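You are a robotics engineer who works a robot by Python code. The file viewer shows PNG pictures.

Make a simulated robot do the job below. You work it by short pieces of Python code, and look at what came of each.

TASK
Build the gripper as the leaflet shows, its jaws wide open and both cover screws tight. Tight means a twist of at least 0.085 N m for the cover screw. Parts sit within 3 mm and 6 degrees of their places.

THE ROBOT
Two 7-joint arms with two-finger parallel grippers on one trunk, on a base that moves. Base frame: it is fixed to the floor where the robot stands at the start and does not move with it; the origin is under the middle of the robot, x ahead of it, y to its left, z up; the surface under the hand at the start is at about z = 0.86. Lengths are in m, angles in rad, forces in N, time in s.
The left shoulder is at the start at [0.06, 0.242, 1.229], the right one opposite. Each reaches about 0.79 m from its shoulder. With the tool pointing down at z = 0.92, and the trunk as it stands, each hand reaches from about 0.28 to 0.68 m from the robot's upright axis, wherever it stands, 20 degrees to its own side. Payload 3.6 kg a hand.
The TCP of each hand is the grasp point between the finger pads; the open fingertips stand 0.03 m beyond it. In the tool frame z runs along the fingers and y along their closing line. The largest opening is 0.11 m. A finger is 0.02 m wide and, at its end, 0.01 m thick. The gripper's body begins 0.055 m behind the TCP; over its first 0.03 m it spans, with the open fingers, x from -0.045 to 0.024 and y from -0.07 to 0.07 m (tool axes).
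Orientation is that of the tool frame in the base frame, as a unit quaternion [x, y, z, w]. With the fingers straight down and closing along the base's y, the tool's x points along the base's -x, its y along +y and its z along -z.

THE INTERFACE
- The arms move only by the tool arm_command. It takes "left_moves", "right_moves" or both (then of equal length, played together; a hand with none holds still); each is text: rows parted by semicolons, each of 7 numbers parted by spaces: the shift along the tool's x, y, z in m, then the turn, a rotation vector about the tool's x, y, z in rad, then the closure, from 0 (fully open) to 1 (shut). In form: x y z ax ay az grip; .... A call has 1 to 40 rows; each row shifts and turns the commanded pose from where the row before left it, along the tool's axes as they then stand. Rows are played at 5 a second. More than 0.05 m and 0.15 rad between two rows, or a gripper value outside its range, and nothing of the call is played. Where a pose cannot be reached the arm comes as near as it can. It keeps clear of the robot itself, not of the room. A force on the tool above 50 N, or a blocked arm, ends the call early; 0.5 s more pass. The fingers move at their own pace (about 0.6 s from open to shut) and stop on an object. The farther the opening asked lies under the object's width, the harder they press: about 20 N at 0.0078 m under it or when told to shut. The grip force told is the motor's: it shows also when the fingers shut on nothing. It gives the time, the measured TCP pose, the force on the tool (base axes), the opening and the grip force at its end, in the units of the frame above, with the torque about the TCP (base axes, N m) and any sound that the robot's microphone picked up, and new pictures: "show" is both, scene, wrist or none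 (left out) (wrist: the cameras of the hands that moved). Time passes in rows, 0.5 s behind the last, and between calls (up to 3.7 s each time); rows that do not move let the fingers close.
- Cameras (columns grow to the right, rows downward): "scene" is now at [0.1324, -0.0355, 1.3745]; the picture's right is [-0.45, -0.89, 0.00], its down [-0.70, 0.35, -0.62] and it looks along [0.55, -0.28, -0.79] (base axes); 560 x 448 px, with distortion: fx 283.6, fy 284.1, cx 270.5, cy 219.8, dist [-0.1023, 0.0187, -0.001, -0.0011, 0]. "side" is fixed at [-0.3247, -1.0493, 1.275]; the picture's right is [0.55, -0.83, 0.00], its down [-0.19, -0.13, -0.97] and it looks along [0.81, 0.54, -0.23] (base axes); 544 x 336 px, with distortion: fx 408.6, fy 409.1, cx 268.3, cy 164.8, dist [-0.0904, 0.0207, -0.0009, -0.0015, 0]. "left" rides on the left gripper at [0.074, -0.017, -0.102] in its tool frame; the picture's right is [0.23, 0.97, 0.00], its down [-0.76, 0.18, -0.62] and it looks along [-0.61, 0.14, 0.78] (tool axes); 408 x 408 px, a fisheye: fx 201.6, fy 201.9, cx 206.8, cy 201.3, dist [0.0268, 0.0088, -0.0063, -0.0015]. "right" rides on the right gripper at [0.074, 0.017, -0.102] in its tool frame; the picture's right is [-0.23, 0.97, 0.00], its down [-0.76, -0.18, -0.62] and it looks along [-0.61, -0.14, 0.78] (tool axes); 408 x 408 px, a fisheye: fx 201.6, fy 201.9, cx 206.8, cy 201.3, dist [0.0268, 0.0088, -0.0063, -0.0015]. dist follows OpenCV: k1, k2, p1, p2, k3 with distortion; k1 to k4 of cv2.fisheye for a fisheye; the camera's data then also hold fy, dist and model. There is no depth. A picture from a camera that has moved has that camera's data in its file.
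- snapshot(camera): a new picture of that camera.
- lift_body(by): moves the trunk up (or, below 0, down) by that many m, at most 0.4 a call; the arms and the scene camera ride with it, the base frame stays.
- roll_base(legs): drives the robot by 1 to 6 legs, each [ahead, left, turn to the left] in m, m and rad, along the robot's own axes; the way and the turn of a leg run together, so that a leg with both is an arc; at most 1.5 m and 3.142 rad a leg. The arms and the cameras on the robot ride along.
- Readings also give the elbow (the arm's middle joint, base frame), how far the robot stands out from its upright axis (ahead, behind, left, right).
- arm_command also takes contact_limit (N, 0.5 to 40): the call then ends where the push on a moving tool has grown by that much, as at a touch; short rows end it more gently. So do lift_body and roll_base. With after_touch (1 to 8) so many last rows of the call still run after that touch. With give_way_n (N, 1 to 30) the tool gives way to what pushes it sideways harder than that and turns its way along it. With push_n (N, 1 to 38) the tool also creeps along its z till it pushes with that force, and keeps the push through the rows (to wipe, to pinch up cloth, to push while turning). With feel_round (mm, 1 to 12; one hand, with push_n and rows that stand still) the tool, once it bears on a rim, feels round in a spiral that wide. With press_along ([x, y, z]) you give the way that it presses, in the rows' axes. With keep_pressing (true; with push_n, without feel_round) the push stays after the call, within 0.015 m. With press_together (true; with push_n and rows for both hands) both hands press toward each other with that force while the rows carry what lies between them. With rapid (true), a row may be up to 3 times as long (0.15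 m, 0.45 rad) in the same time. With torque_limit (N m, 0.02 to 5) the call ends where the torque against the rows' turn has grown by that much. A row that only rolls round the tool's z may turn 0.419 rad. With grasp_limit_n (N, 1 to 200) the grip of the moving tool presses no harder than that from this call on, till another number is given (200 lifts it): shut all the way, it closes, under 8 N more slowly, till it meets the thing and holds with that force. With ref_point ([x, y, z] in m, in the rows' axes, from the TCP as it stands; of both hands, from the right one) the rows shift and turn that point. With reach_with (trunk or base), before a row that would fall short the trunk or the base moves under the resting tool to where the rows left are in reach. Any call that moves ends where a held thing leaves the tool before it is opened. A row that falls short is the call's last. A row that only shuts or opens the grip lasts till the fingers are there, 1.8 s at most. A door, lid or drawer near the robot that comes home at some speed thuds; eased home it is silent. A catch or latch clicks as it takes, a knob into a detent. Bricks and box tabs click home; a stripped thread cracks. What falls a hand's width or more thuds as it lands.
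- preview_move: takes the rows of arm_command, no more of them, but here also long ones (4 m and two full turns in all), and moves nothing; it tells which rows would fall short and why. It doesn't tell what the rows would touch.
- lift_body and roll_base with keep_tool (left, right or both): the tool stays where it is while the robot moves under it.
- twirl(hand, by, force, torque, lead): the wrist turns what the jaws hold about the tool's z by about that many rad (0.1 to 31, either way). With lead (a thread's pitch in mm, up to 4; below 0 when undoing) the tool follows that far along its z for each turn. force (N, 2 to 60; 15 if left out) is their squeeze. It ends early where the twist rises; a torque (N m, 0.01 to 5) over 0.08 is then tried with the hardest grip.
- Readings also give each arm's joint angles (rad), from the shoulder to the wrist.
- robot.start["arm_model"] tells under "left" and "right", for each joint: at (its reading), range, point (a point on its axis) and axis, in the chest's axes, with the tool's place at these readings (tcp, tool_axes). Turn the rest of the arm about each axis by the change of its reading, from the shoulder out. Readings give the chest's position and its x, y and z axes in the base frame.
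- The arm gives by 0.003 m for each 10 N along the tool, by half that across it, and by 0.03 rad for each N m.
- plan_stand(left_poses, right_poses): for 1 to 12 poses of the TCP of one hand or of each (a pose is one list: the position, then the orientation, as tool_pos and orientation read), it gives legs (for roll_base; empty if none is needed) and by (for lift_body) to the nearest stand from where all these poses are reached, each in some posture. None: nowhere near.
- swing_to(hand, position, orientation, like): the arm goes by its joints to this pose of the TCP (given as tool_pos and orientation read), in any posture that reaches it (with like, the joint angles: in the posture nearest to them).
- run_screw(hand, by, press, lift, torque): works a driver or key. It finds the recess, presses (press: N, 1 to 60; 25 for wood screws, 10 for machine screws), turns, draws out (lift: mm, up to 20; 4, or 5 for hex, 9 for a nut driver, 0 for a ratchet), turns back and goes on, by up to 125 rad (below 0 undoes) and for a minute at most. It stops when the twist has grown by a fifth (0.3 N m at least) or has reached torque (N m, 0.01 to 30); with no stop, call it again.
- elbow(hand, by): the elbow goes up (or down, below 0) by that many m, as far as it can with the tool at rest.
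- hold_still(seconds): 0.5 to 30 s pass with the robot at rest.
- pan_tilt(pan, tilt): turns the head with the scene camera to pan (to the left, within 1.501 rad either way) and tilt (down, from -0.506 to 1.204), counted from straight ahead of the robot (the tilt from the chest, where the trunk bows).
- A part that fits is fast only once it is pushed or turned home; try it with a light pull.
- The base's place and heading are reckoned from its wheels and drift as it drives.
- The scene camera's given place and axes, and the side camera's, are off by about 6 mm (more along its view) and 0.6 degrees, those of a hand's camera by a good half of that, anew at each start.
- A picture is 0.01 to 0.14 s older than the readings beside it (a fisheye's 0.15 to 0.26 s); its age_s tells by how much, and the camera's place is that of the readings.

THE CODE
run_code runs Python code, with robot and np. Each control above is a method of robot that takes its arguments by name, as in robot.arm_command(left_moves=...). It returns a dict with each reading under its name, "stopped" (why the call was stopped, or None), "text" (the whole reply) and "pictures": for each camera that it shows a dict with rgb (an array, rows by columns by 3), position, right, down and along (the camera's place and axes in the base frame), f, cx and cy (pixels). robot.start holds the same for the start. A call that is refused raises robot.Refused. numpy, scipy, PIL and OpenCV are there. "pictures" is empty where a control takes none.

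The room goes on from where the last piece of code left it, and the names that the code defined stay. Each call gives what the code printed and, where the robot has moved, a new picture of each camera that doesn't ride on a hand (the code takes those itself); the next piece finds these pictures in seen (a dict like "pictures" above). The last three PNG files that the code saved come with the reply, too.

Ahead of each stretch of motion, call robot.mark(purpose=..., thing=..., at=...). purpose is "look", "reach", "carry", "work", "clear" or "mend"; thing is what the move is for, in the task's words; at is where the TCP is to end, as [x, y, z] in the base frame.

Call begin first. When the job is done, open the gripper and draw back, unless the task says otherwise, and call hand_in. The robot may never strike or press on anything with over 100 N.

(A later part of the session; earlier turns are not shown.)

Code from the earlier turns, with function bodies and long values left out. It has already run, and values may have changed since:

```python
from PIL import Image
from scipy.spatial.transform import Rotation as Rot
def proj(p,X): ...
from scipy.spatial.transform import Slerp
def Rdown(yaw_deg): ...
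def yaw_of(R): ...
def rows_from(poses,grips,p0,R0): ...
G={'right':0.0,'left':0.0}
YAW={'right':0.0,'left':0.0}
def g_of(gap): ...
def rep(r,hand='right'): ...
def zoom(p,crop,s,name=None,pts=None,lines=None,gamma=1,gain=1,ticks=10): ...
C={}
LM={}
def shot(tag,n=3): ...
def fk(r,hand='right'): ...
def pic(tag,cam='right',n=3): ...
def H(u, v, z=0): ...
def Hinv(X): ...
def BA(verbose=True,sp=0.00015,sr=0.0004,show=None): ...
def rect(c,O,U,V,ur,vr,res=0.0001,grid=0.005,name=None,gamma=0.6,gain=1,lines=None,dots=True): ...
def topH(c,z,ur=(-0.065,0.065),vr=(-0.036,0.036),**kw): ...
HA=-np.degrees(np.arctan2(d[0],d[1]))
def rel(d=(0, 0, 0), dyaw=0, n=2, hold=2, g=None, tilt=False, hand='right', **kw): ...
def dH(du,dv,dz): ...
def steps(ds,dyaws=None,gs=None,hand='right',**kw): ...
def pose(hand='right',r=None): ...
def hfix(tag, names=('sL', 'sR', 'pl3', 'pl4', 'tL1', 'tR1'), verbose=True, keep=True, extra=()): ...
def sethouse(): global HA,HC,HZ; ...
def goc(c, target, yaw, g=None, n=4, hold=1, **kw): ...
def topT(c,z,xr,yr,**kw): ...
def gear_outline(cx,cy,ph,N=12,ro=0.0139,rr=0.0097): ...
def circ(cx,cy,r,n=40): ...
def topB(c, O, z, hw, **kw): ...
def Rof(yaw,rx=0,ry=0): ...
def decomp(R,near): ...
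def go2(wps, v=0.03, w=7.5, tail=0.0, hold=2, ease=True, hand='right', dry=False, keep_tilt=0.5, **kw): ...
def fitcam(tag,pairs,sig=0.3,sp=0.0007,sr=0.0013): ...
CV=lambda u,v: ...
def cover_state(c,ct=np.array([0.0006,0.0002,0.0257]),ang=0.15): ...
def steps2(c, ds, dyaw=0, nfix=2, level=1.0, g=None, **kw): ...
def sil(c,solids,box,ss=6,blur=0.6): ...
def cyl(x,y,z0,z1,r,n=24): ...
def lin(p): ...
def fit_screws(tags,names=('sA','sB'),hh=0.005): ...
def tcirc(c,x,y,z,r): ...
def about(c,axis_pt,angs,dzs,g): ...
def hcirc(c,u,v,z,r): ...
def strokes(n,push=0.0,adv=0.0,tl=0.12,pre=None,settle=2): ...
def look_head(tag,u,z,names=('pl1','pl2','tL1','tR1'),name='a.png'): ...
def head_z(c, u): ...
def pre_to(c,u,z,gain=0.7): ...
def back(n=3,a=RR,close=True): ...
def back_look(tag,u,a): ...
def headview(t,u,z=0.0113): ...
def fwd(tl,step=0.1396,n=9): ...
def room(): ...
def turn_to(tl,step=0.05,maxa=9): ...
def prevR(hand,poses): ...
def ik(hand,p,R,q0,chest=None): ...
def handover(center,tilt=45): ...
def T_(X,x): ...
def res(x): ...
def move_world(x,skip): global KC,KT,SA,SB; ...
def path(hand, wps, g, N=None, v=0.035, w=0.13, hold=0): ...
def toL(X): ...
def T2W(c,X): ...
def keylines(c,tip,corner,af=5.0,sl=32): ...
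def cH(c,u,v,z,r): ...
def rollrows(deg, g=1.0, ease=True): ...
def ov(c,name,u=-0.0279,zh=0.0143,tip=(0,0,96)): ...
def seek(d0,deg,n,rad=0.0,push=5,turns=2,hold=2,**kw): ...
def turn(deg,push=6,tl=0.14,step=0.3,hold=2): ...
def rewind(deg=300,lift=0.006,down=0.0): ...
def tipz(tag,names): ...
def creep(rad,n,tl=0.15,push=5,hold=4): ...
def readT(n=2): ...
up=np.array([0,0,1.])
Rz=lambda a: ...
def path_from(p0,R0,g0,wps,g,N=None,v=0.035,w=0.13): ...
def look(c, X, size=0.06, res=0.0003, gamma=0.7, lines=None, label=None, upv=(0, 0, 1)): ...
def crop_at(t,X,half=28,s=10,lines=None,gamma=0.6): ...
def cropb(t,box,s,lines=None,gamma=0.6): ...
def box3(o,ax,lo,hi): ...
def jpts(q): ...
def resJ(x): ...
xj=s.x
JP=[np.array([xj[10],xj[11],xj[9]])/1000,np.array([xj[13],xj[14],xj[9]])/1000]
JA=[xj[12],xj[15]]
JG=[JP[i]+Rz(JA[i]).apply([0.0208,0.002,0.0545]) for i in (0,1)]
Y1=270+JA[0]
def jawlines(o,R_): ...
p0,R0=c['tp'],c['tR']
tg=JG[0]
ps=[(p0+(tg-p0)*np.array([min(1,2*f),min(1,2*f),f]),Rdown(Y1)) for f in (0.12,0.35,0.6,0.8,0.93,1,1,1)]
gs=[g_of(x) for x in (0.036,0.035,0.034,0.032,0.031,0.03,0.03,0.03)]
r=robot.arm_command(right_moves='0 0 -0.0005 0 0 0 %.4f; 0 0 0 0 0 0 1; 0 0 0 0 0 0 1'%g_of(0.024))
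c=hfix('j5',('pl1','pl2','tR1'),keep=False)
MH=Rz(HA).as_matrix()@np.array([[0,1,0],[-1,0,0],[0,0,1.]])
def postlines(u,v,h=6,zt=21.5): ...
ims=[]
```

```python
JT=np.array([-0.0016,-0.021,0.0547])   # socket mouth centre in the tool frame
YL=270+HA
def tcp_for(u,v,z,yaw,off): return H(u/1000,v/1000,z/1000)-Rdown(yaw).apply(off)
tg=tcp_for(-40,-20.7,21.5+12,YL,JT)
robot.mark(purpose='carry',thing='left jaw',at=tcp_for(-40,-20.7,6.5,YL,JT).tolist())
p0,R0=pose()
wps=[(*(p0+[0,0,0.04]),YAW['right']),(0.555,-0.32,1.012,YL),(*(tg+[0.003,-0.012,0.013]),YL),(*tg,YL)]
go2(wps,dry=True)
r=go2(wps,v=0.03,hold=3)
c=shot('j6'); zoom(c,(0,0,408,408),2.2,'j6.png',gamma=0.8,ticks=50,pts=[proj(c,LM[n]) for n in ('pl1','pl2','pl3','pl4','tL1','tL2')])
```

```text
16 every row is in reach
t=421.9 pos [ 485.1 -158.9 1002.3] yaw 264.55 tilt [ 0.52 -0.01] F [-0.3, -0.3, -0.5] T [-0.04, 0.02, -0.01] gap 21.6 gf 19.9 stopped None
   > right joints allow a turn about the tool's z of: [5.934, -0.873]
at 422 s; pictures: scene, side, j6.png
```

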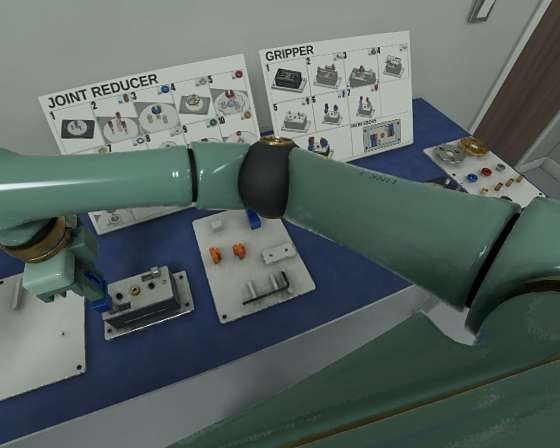

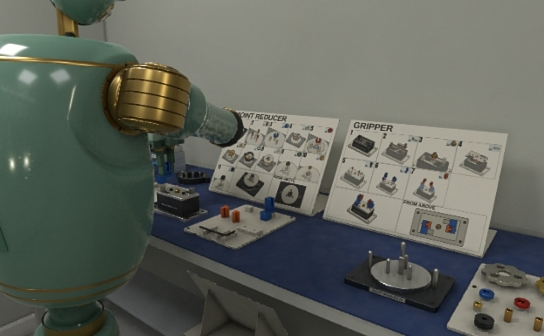

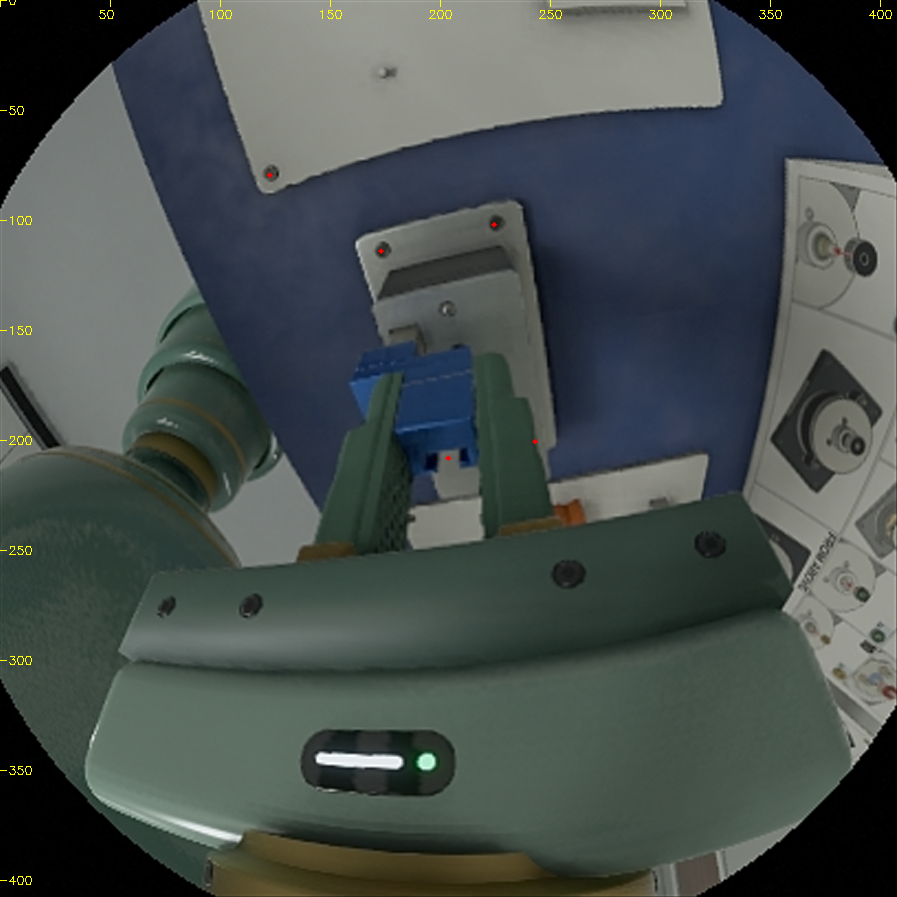

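```python
c=hfix('j6',('pl3','pl4','tL1'),keep=False)
RJT=Rot.from_matrix(np.array([[0,1,0],[1,0,0],[0,0,-1.]]))  # jaw axes (a,b,z) in the tool frame
xj[:9]=[11,11,15,23.5,10,32,-6.8,11,57]
def heldjaw(c,off): return jawlines(c['tp']+c['tR'].apply(off),c['tR']*RJT)
print('socket H',np.round(Hinv(c['tp']+c['tR'].apply(JT))*1000,2),decomp(c['tR'],264))
L=heldjaw(c,JT)+[(l_,(0,255,0)) for l_ in postlines(-40,-20.7)]
a=cropb('j6',(155,135,225,215),9,lines=L); b=cropb('j6',(155,135,225,215),9)
Image.fromarray(np.hstack([a,b])).save('j6z.png')
```

```text
j6 fix [-1.14 -0.25  0.05] [-0.01  0.02  0.01] TCP H [-41.44  -2.57  87.36] yawH -90.01 [('pl3', [-0.1, -0.1]), ('pl4', [-0.1, 0.2]), ('tL1', [-0.0, 0.1])]
socket H [-39.87 -23.09  32.47] (np.float64(264.5562872558206), np.float64(-0.0003434173332425234), np.float64(-0.008782666678408015))
at 422 s; pictures: j6z.png
```

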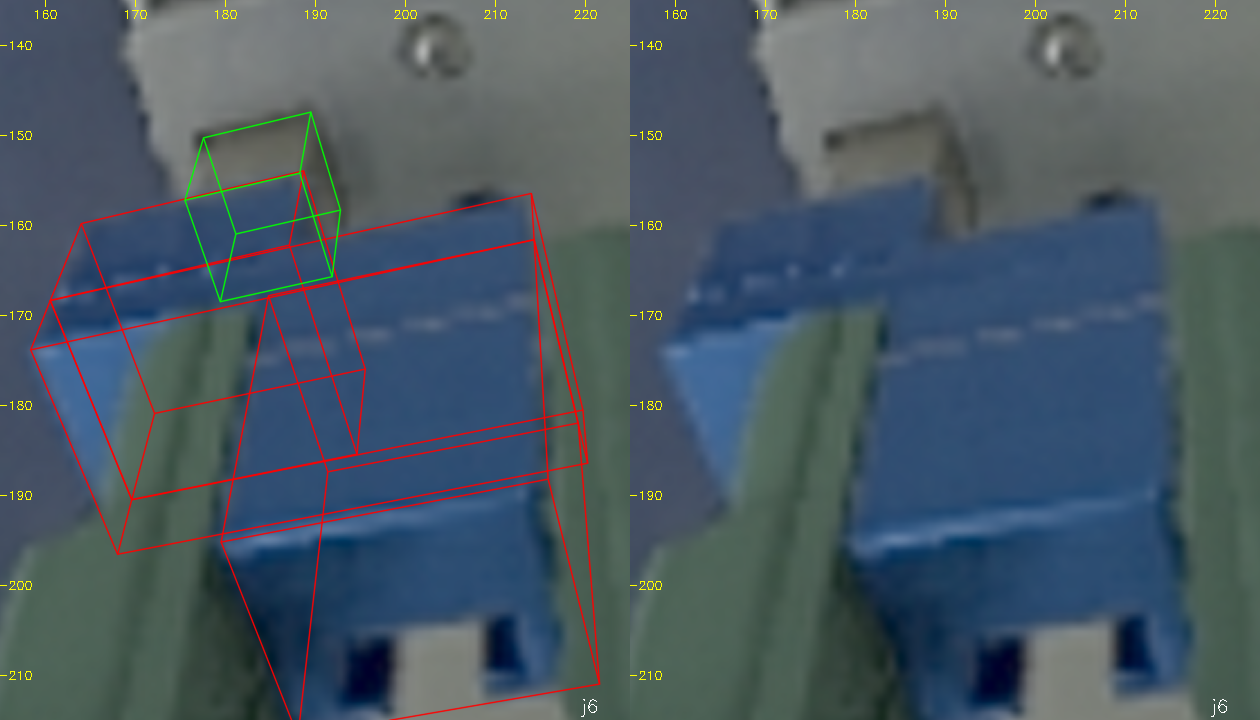

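```python
def to_pose(c,tg,yaw,fr=(0.45,0.8,1,1,1),lat=2.0,g=None,**kw):
    p0,R0=c['tp'],c['tR']; sl=Slerp([0,1],Rot.concatenate([R0,Rdown(yaw)]))
    ps=[(p0+(tg-p0)*np.array([min(1,lat*f),min(1,lat*f),f]),sl(min(1,lat*f))) for f in fr]
    g=G['right'] if g is None else g
    gs=list(np.linspace(G['right'],g,len(fr)+1)[1:])
    r=robot.arm_command(right_moves=rows_from(ps,gs,p0,R0),**kw); G['right']=g; YAW['right']=yaw; return rep(r)
r=to_pose(c,tcp_for(-40,-20.7,24,YL,JT),YL)
shot('j7'); c=hfix('j7',('pl3','pl4','tL1'),keep=False)
print('socket H',np.round(Hinv(c['tp']+c['tR'].apply(JT))*1000,2),decomp(c['tR'],264))
L=heldjaw(c,JT)[:6]+[(l_,(0,255,0)) for l_ in postlines(-40,-20.7)]
a=cropb('j7',(155,135,210,190),11,lines=L); b=cropb('j7',(155,135,210,190),11)
Image.fromarray(np.hstack([a,b])).save('j7z.png')
```

```text
t=423.0 pos [ 488.4 -158.7  993.2] yaw 264.59 tilt [0.06 0.19] F [0.3, 0.6, 0.1] T [-0.02, -0.01, 0.04] gap 21.6 gf 20.1 stopped None
   > right joints allow a turn about the tool's z of: [5.934, -0.873]
j7 fix [-1.54 -0.62  0.01] [-0.01  0.02  0.01] TCP H [-41.59   0.33  78.16] yawH -89.97 [('pl3', [-0.1, -0.1]), ('pl4', [-0.2, 0.2]), ('tL1', [0.1, 0.1])]
socket H [-40.15 -20.66  23.45] (np.float64(264.5949092825774), np.float64(0.003060961966789737), np.float64(-0.0006118882587717658))
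at 423 s; pictures: scene, side, j7z.png
```

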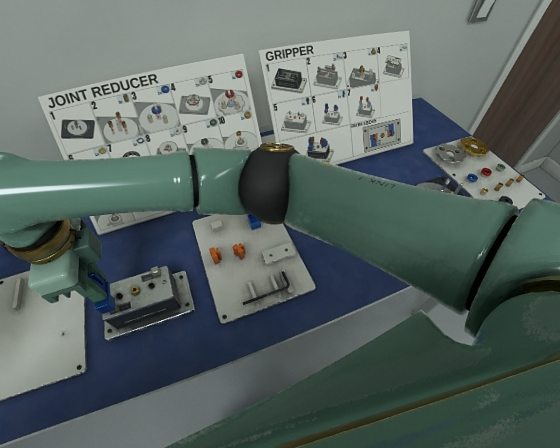

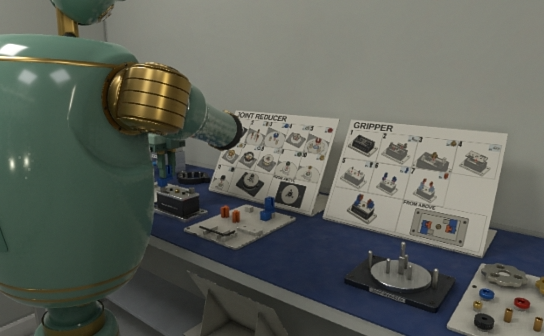

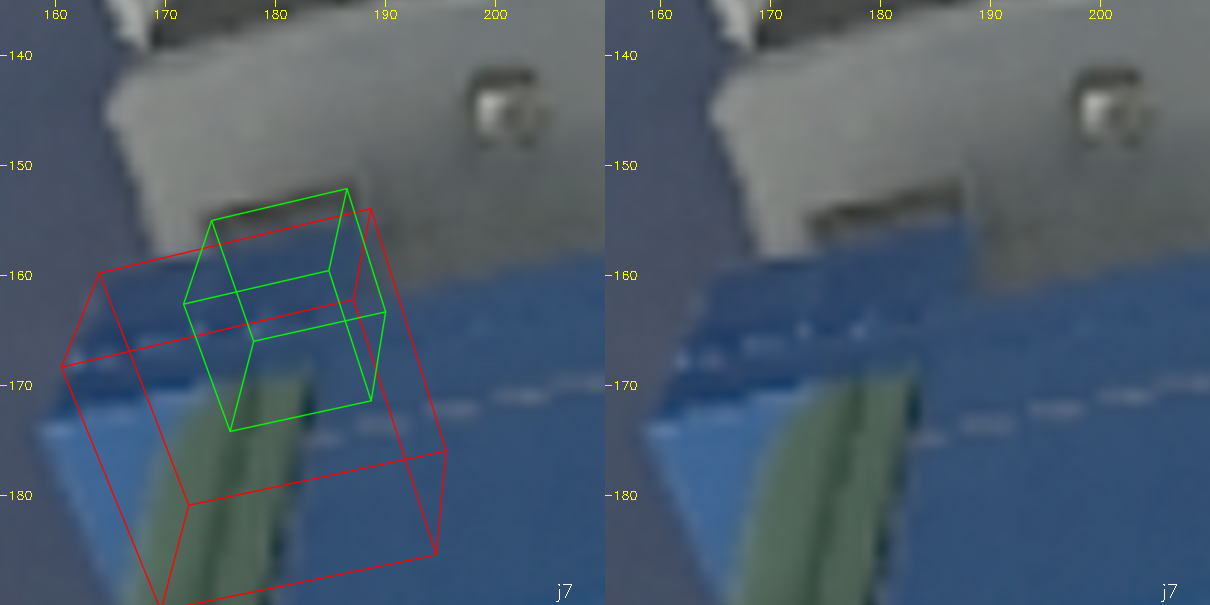

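```python
r=steps([dH(0,0,-1)]*6+[dH(0,0,-1.5)]*9,contact_limit=5)
shot('j8'); c=hfix('j8',('pl3','pl4','tL1'),keep=False)
print('socket H',np.round(Hinv(c['tp']+c['tR'].apply(JT))*1000,2),decomp(c['tR'],264))
L=heldjaw(c,JT)[:6]+[(l_,(0,255,0)) for l_ in postlines(-40,-20.7)]
a=cropb('j8',(155,135,210,190),11,lines=L); b=cropb('j8',(155,135,210,190),11)
Image.fromarray(np.hstack([a,b])).save('j8z.png')
```

```text
t=426.6 pos [ 487.5 -159.6  977. ] yaw 264.60 tilt [0.   0.21] F [-0.7, -0.5, -1.2] T [0.0, 0.06, 0.01] gap 21.6 gf 20.2 stopped stopped in row 15 (right hand): the force on the tool changed by as much as was asked; the commanded pose now lies on the row's line, as far along as the tool got
   > right joints allow a turn about the tool's z of: [5.934, -0.698]
   > heard: snap
   > stopped in row 15 (right hand): the force on the tool changed by as much as was asked; the commanded pose now lies on the row's line, as far along as the tool got
   moved [ -0.87  -0.97 -16.21] asked [  0.    0.  -19.5] H [-41.31   1.02  61.95] yawH -89.96
j8 fix [-0.55 -0.38 -0.04] [-0.01  0.01  0.01] TCP H [-40.88   0.51  61.91] yawH -89.95 [('pl3', [0.0, -0.1]), ('pl4', [-0.2, 0.1]), ('tL1', [0.0, 0.2])]
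socket H [-39.46 -20.52   7.21] (np.float64(264.6130271576123), np.float64(0.0035698861010226685), np.float64(0.00013947982223532125))
at 427 s; pictures: scene, side, j8z.png
```

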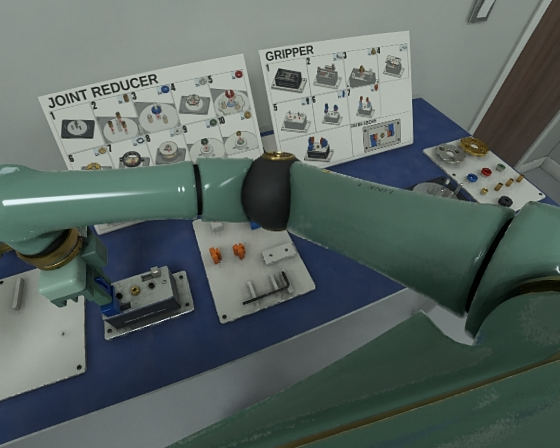

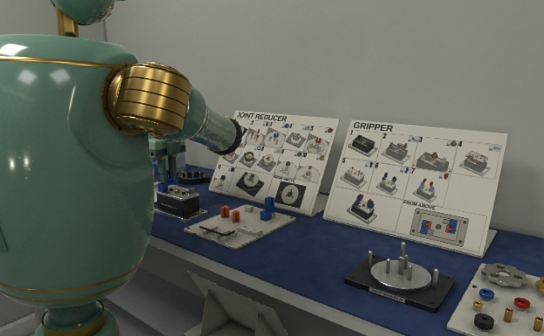

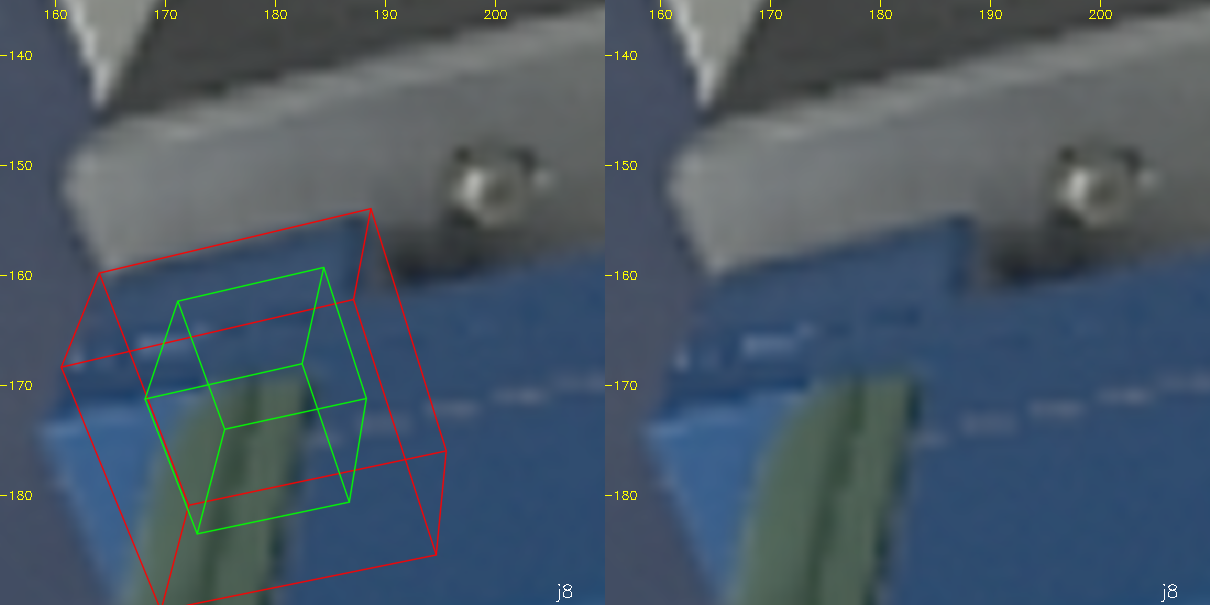

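```python
robot.mark(purpose='work',thing='left jaw',at=(c['tp']+dH(-1,0,1)).tolist())
r=steps([dH(-0.9,0,0.7),dH(-0.9,0,0.7),dH(0,0,0),dH(0,0,0),dH(0,0,0)])
shot('j9'); c=hfix('j9',('pl3','pl4','tL1'),keep=False)
print('socket H',np.round(Hinv(c['tp']+c['tR'].apply(JT))*1000,2),r.get('right_mean force'))
```

```text
t=427.7 pos [ 489.2 -159.7  977.4] yaw 264.70 tilt [-0.29 -0.03] F [-2.6, -2.8, -4.6] T [0.01, 0.04, 0.0] gap 21.6 gf 20.0 stopped None
   > right joints allow a turn about the tool's z of: [5.934, -0.698]
   moved [ 1.67 -0.04  0.42] asked [0.17 1.79 1.4 ] H [-41.43   2.68  62.37] yawH -89.87
j9 fix [-1.71  0.35 -0.17] [0.01 0.02 0.01] TCP H [-41.62   0.95  62.21] yawH -89.86 [('pl3', [-0.0, -0.2]), ('pl4', [-0.3, 0.0]), ('tL1', [0.0, 0.2])]
socket H [-39.92 -20.34   7.62] [-2.83, -2.57, -3.98]
at 428 s; pictures: scene, side
```

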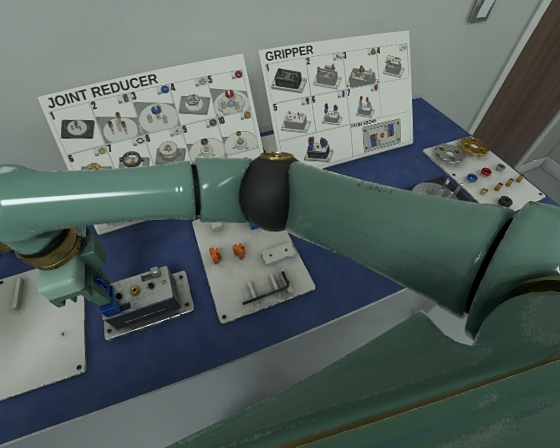

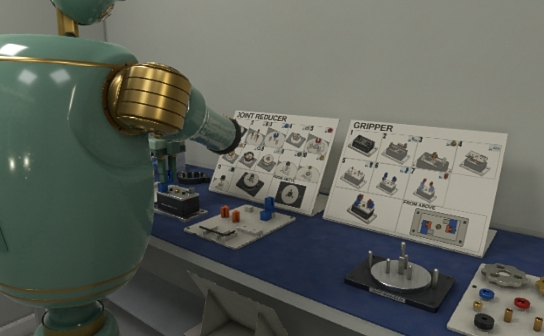

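```python
J1_final=Hinv(c['tp']+c['tR'].apply(JT))*1000
robot.mark(purpose='clear',thing='left jaw',at=(c['tp']+up*0.045).tolist())
r=robot.arm_command(right_moves='0 0 0 0 0 0 %.4f'%g_of(0.034)); G['right']=g_of(0.034)
robot.mark(purpose='reach',thing='right jaw',at=JG[1].tolist())
rep(r); p0,R0=pose(); Y2=270+JA[1]
wps=[(*(p0+[0,0,0.04]),YL),(*(p0+[0.02,-0.05,0.052]),YL),(*(JG[1]+[-0.006,0.02,0.068]),Y2,g_of(0.036)),(*(JG[1]+up*0.042),Y2)]
go2(wps,dry=True)
r=go2(wps,v=0.034,hold=3)
c=shot('j10'); zoom(c,(0,0,408,408),2.2,'j10.png',gamma=0.8,ticks=50,pts=[proj(c,LM[n]) for n in ('pl1','pl2','tR1','tR2','hA','hB')])
Image.fromarray(cropb('j10',(140,100,260,220),8,lines=jawlines(JP[1],Rz(JA[1])))).save('j10z.png')
```

```text
t=429.1 pos [ 489.7 -159.4  977.1] yaw 264.70 tilt [-0.32  0.02] F [0.2, 0.5, 0.2] T [0.0, 0.02, 0.02] gap 34.1 gf 0.0 stopped None
   > right joints allow a turn about the tool's z of: [5.934, -0.698]
18 every row is in reach
t=432.8 pos [ 580.1 -458.5  963.2] yaw 263.90 tilt [ 0.23 -0.01] F [0.8, -0.8, -0.4] T [-0.03, 0.0, 0.03] gap 35.1 gf 0.0 stopped None
   > right joints allow a turn about the tool's z of: [6.109, -0.175]
at 433 s; pictures: scene, side, j10.png, j10z.png
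```

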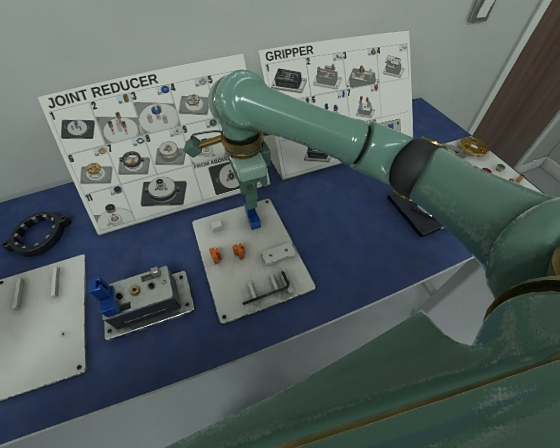

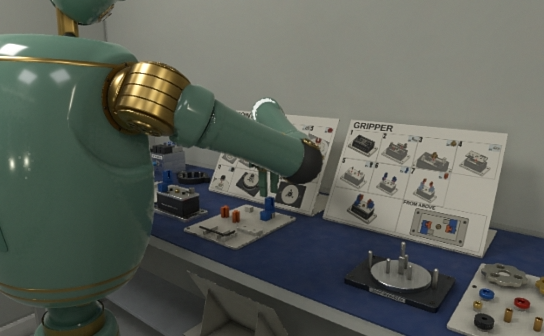

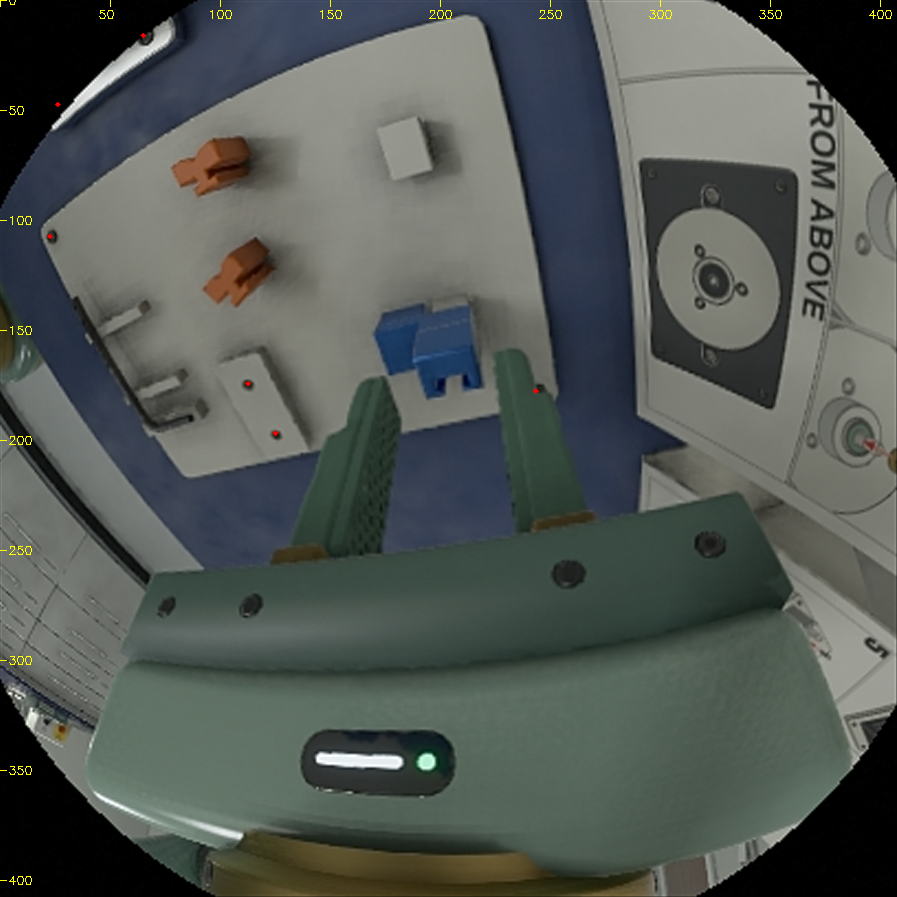

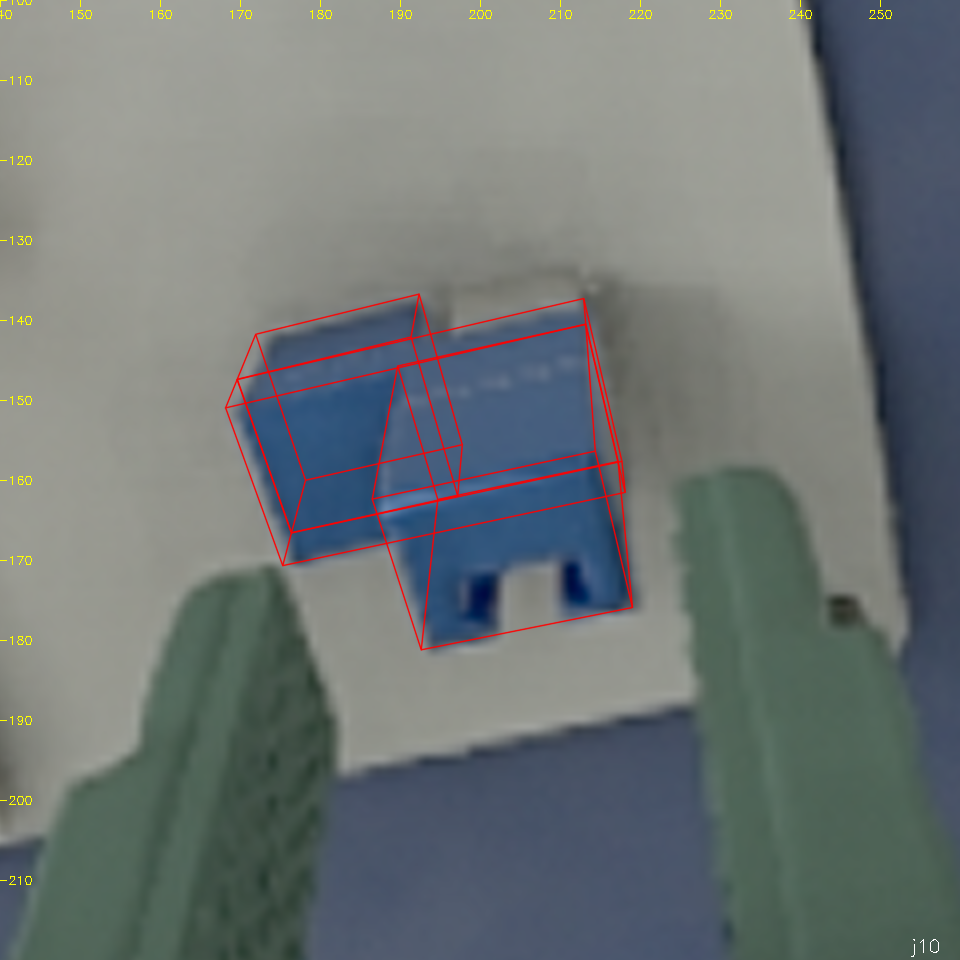

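```python
c=hfix('j10',('tR1','hA','hB'),keep=False)
tg=JG[1]+up*0.0007
r=to_pose(c,tg,Y2,fr=(0.12,0.35,0.6,0.8,0.93,1,1),g=g_of(0.03))
shot('j11'); c=hfix('j11',('tR1','hA','hB'),keep=False)
q=Rz(-JA[1]).apply(c['tp']-JP[1])*1000; print('TCP in jaw frame',np.round(q,2),'yaw',yaw_of(c['tR'])-JA[1])
if abs(q[0]-21)<1.6 and abs(q[1]-2)<2:
    r=robot.arm_command(right_moves='0 0 0 0 0 0 %.4f; 0 0 0 0 0 0 1; 0 0 0 0 0 0 1'%g_of(0.024)); G['right']=1.0; rep(r)
    shot('j12'); c=hfix('j12',('tR1','hA','hB'),keep=False)
    q=Rz(-JA[1]).apply(c['tp']-JP[1])*1000; print('TCP in jaw frame',np.round(q,2),'yaw',yaw_of(c['tR'])-JA[1])
    Image.fromarray(np.hstack([cropb('j12',(150,145,230,225),8,lines=heldjaw(c,JT)),cropb('j5',(150,145,230,225),8,lines=heldjaw(C['j5'],JT))])).save('j12z.png')
```

```text
j10 fix [ 0.01  0.77 -0.02] [0.04 0.01 0.  ] TCP H [246.69 121.44  48.11] yawH -90.66 [('tR1', [-0.6, 0.2]), ('hA', [0.3, -0.1]), ('hB', [-0.0, -0.4])]
t=434.8 pos [ 580.1 -460.1  921.2] yaw 263.87 tilt [-0.11 -0.09] F [-0.4, 0.7, 0.7] T [0.03, 0.0, 0.01] gap 29.9 gf 0.1 stopped None
   > right joints allow a turn about the tool's z of: [6.109, 0.0]
j11 fix [ 0.09  1.19 -0.55] [0.06 0.01 0.02] TCP H [247.8  121.63   5.66] yawH -90.67 [('tR1', [-1.2, 0.7]), ('hA', [0.5, -0.4]), ('hB', [-0.1, -0.8])]
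TCP in jaw frame [20.79  1.9  55.61] yaw -89.99636274155164
t=436.0 pos [ 579.3 -459.8  920.7] yaw 263.90 tilt [-0.12 -0.09] F [0.8, -0.3, 0.3] T [-0.04, -0.02, 0.02] gap 21.8 gf 19.7 stopped None
   > right joints allow a turn about the tool's z of: [6.109, 0.0]
j12 fix [ 0.13  0.26 -1.08] [ 0.02 -0.01  0.02] TCP H [248.55 120.95   4.63] yawH -90.64 [('tR1', [-0.1, 0.4]), ('hA', [0.3, -0.2]), ('hB', [-0.2, -0.4])]
TCP in jaw frame [20.12  1.14 54.57] yaw -89.96873631382446
at 436 s; pictures: scene, side, j12z.png
```

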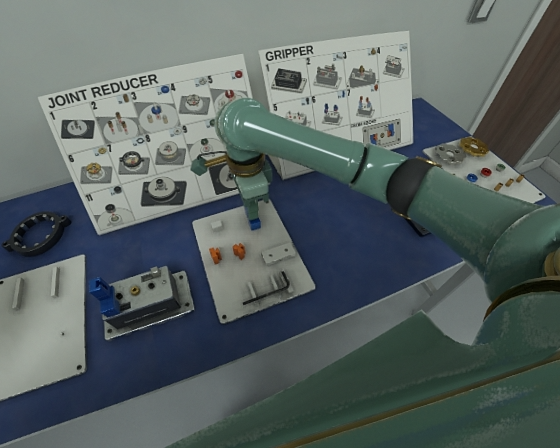

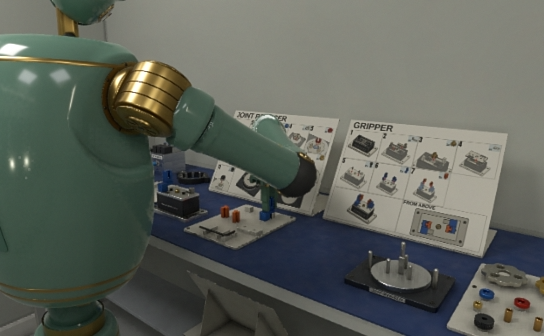

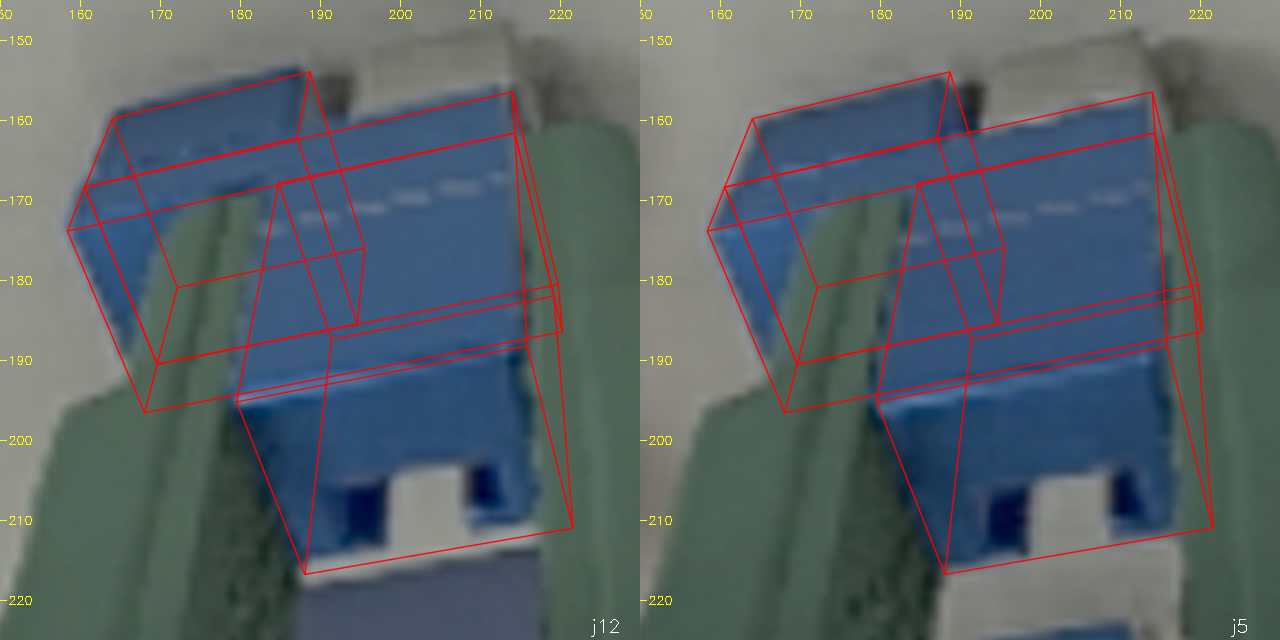

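```python
JT2=np.array([-0.001,-0.021,0.0551]); YR=90+HA
tg=tcp_for(40,21,21.5+10,YR,JT2)
robot.mark(purpose='carry',thing='right jaw',at=tcp_for(40,21,7,YR,JT2).tolist())
p0,R0=pose(); YAW['right']=263.9
wps=[(*(p0+[0,0,0.03]),260),(0.555,-0.42,0.995,205),(0.505,-0.31,1.015,130),(*(tg+[0.001,-0.004,0.008]),YR),(*tg,YR)]
go2(wps,dry=True,w=8)
r=go2(wps,v=0.03,w=8,hold=3)
c=shot('j13'); zoom(c,(0,0,408,408),2.2,'j13.png',gamma=0.8,ticks=50,pts=[proj(c,LM[n]) for n in ('pl1','pl2','tR1','hA','hB')])
c=hfix('j13',('pl1','pl2','tR1'),keep=False)
print('socket H',np.round(Hinv(c['tp']+c['tR'].apply(JT2))*1000,2),decomp(c['tR'],84))
L=heldjaw(c,JT2)[:6]+[(l_,(0,255,0)) for l_ in postlines(40,21)]
Image.fromarray(np.hstack([cropb('j13',(155,135,210,190),11,lines=L),cropb('j13',(155,135,210,190),11)])).save('j13z.png')
```

```text
38 every row is in reach
t=443.9 pos [ 477.6 -240.2 1002.5] yaw 84.60 tilt [0.12 0.07] F [0.3, 0.6, 0.0] T [-0.03, -0.01, 0.01] gap 21.8 gf 19.7 stopped None
   > right joints allow a turn about the tool's z of: [3.142, -4.189]
j13 fix [-0.2   0.38 -0.07] [ 0.01  0.   -0.  ] TCP H [39.5  -1.44 87.35] yawH 90.04 [('pl1', [0.2, -0.0]), ('pl2', [0.0, 0.0]), ('tR1', [-0.1, 0.1])]
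socket H [38.4  19.66 32.29] (np.float64(84.59956309533972), np.float64(0.0013713198423227029), np.float64(-0.001993248005418045))
at 444 s; pictures: scene, side, j13.png, j13z.png
```

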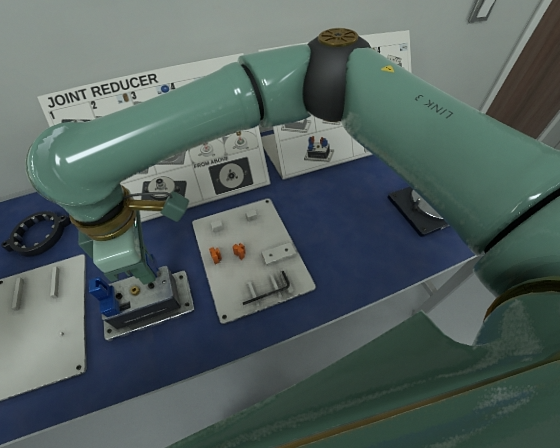

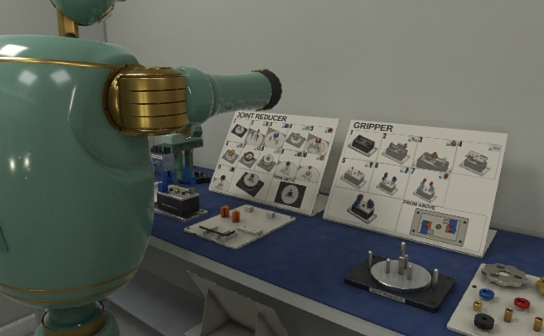

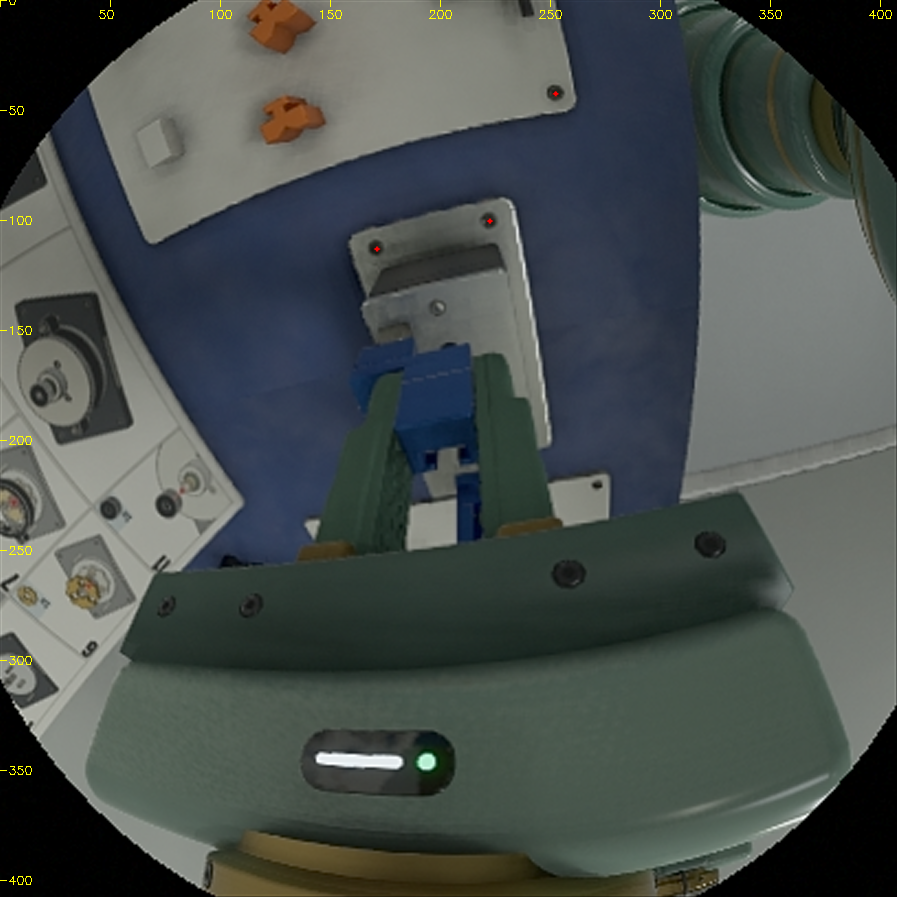

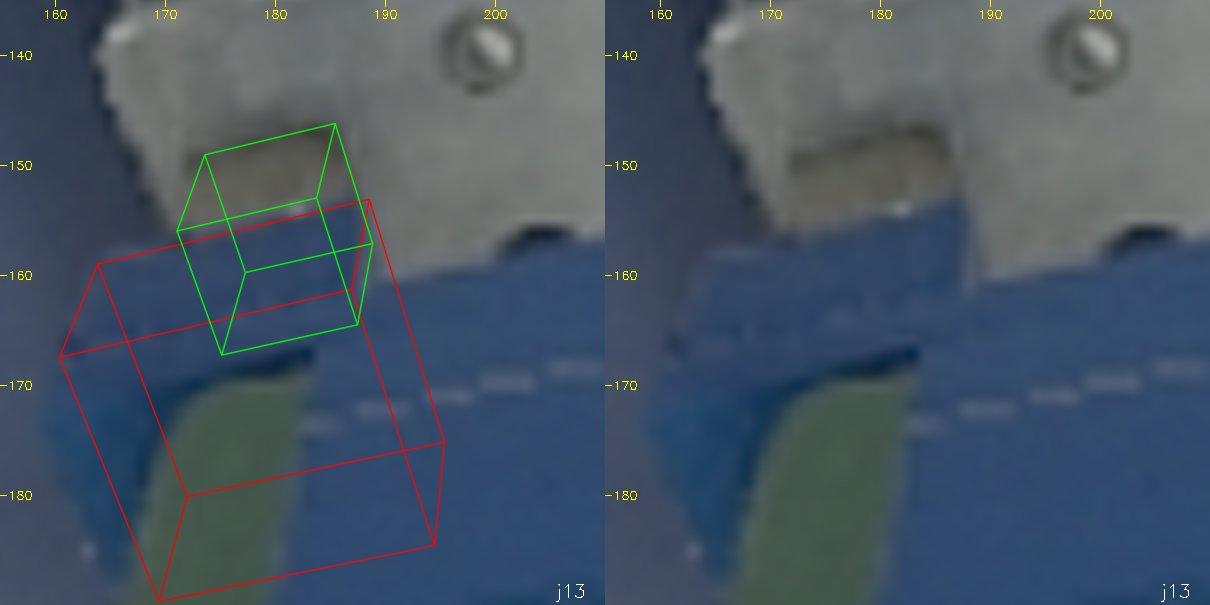

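```python
r=to_pose(c,tcp_for(40.1,21.1,24,YR,JT2),YR)
shot('j14'); c=hfix('j14',('pl1','pl2','tR1'),keep=False)
sk=Hinv(c['tp']+c['tR'].apply(JT2))*1000; print('socket H',np.round(sk,2),decomp(c['tR'],84))
L=heldjaw(c,JT2)[:6]+[(l_,(0,255,0)) for l_ in postlines(40,21)]
Image.fromarray(np.hstack([cropb('j14',(155,135,210,190),11,lines=L),cropb('j14',(155,135,210,190),11)])).save('j14z.png')
```

```text
t=445.0 pos [ 481.1 -242.1  992.8] yaw 84.60 tilt [0.18 0.04] F [0.1, 0.3, -0.8] T [-0.03, -0.03, 0.02] gap 21.8 gf 20.3 stopped None
   > right joints allow a turn about the tool's z of: [3.142, -4.189]
j14 fix [-1.61  0.14  0.08] [0.   0.02 0.  ] TCP H [41.37  0.9  77.79] yawH 90.04 [('pl1', [0.2, -0.0]), ('pl2', [0.1, 0.1]), ('tR1', [-0.0, -0.1])]
socket H [40.3  22.05 22.75] (np.float64(84.59791966512607), np.float64(0.0008019355158354801), np.float64(-0.0027760502530832253))
at 445 s; pictures: scene, side, j14z.png
```

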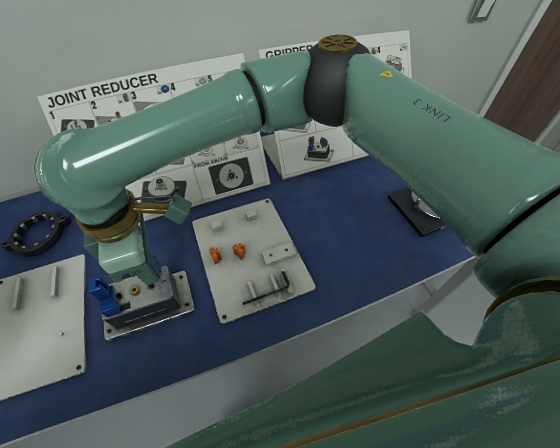

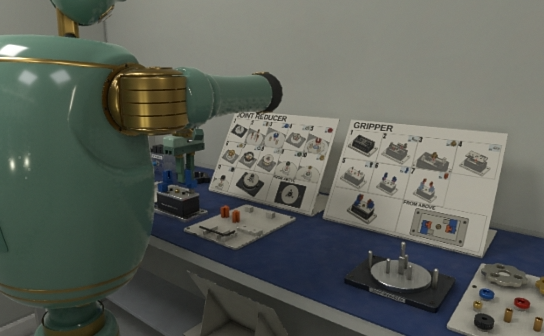

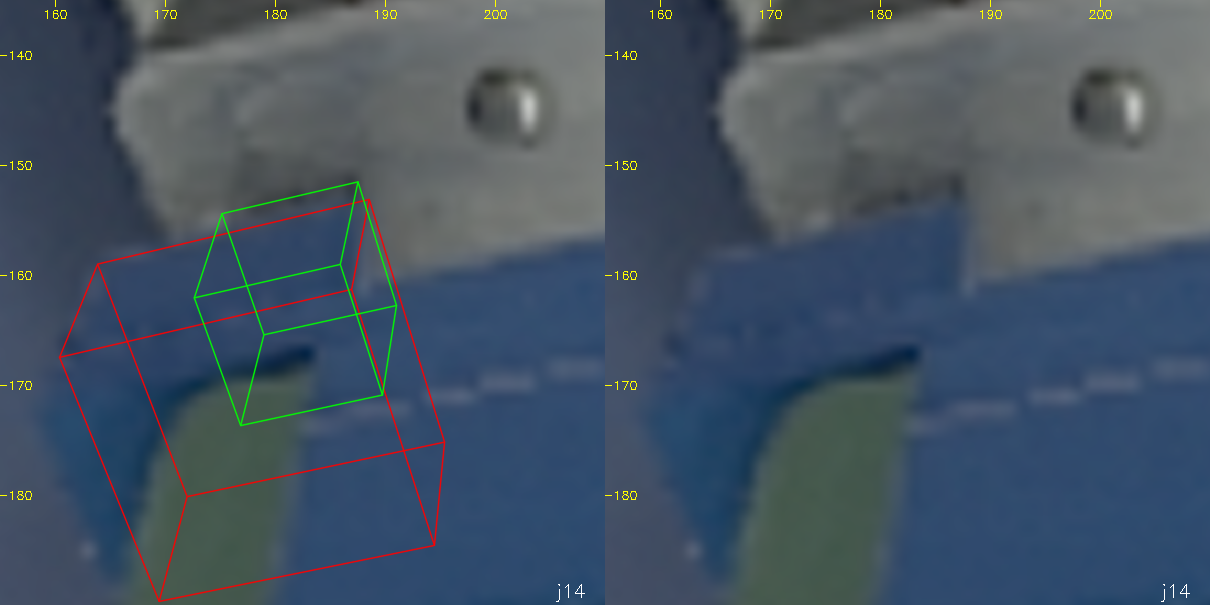

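```python
r=steps([dH(-0.1,-0.6,-0.4),dH(0,-0.2,-0.8)]+[dH(0,0,-1)]*4+[dH(0,0,-1.5)]*10,contact_limit=5)
shot('j15'); c=hfix('j15',('pl1','pl2','tR1'),keep=False)
sk=Hinv(c['tp']+c['tR'].apply(JT2))*1000; print('socket H',np.round(sk,2),decomp(c['tR'],84))
L=heldjaw(c,JT2)[:6]+[(l_,(0,255,0)) for l_ in postlines(40,21)]
Image.fromarray(np.hstack([cropb('j15',(155,135,210,190),11,lines=L),cropb('j15',(155,135,210,190),11)])).save('j15z.png')
```

```text
t=446.8 pos [ 478.8 -240.9  992.1] yaw 84.73 tilt [0.14 0.2 ] F [0.5, 1.0, 0.3] T [0.05, -0.06, 0.03] gap 22.0 gf 19.6 stopped stopped in row 6 (right hand): the force on the tool changed by as much as was asked; the commanded pose now lies on the row's line, as far along as the tool got
   > right joints allow a turn about the tool's z of: [3.142, -4.189]
   > stopped in row 6 (right hand): the force on the tool changed by as much as was asked; the commanded pose now lies on the row's line, as far along as the tool got
   moved [-2.33  1.14 -0.61] asked [ -0.79   0.18 -20.2 ] H [40.45  0.09 77.11] yawH 90.17
j15 fix [-0.52 -1.39 -0.08] [-0.02  0.01  0.01] TCP H [41.87 -0.29 77.03] yawH 90.18 [('pl1', [0.1, -0.1]), ('pl2', [0.1, -0.0]), ('tR1', [-0.1, -0.3])]
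socket H [40.62 20.81 21.98] (np.float64(84.74051328001677), np.float64(0.003204078071950384), np.float64(-0.0022175173679989356))
at 447 s; pictures: scene, side, j15z.png
```

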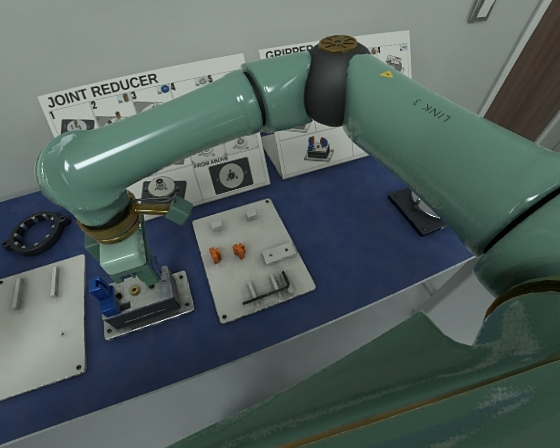

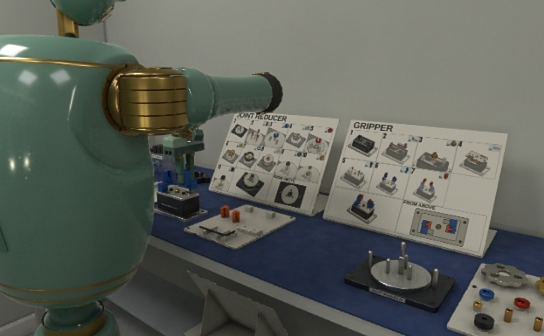

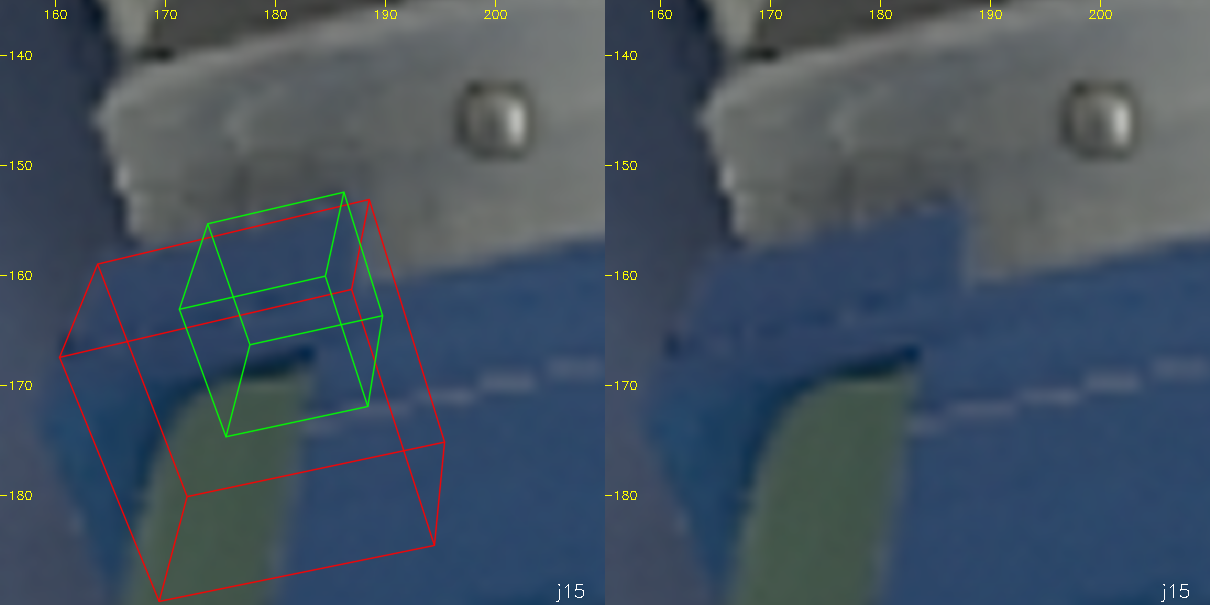

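```python
r=steps([dH(-0.5,0.1,0.3),dH(-0.4,0.1,0)]+[dH(0,0,-0.8)]*5+[dH(0,0,-1.5)]*10,contact_limit=5)
shot('j16'); c=hfix('j16',('pl1','pl2','tR1'),keep=False)
sk=Hinv(c['tp']+c['tR'].apply(JT2))*1000; print('socket H',np.round(sk,2),decomp(c['tR'],84))
L=heldjaw(c,JT2)[:6]+[(l_,(0,255,0)) for l_ in postlines(40,21)]
Image.fromarray(np.hstack([cropb('j16',(155,135,210,190),11,lines=L),cropb('j16',(155,135,210,190),11)])).save('j16z.png')
```

```text
t=450.7 pos [ 479.7 -239.9  976.4] yaw 84.71 tilt [0.33 0.32] F [1.1, -0.3, -0.8] T [-0.01, 0.05, -0.01] gap 22.0 gf 20.2 stopped stopped in row 17 (right hand): the force on the tool changed by as much as was asked; the commanded pose now lies on the row's line, as far along as the tool got
   > right joints allow a turn about the tool's z of: [3.142, -4.014]
   > heard: snap
   > stopped in row 17 (right hand): the force on the tool changed by as much as was asked; the commanded pose now lies on the row's line, as far along as the tool got
   moved [  0.88   1.04 -15.77] asked [  0.28   0.88 -18.7 ] H [39.33  0.87 61.34] yawH 90.15
j16 fix [-0.86 -0.54  0.12] [-0.01  0.01  0.01] TCP H [39.95  0.07 61.46] yawH 90.16 [('pl1', [0.3, -0.1]), ('pl2', [-0.0, 0.1]), ('tR1', [-0.1, -0.3])]
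socket H [38.57 21.34  6.47] (np.float64(84.72347738108888), np.float64(0.0053764681750714995), np.float64(-0.005448867693844861))
at 451 s; pictures: scene, side, j16z.png
```

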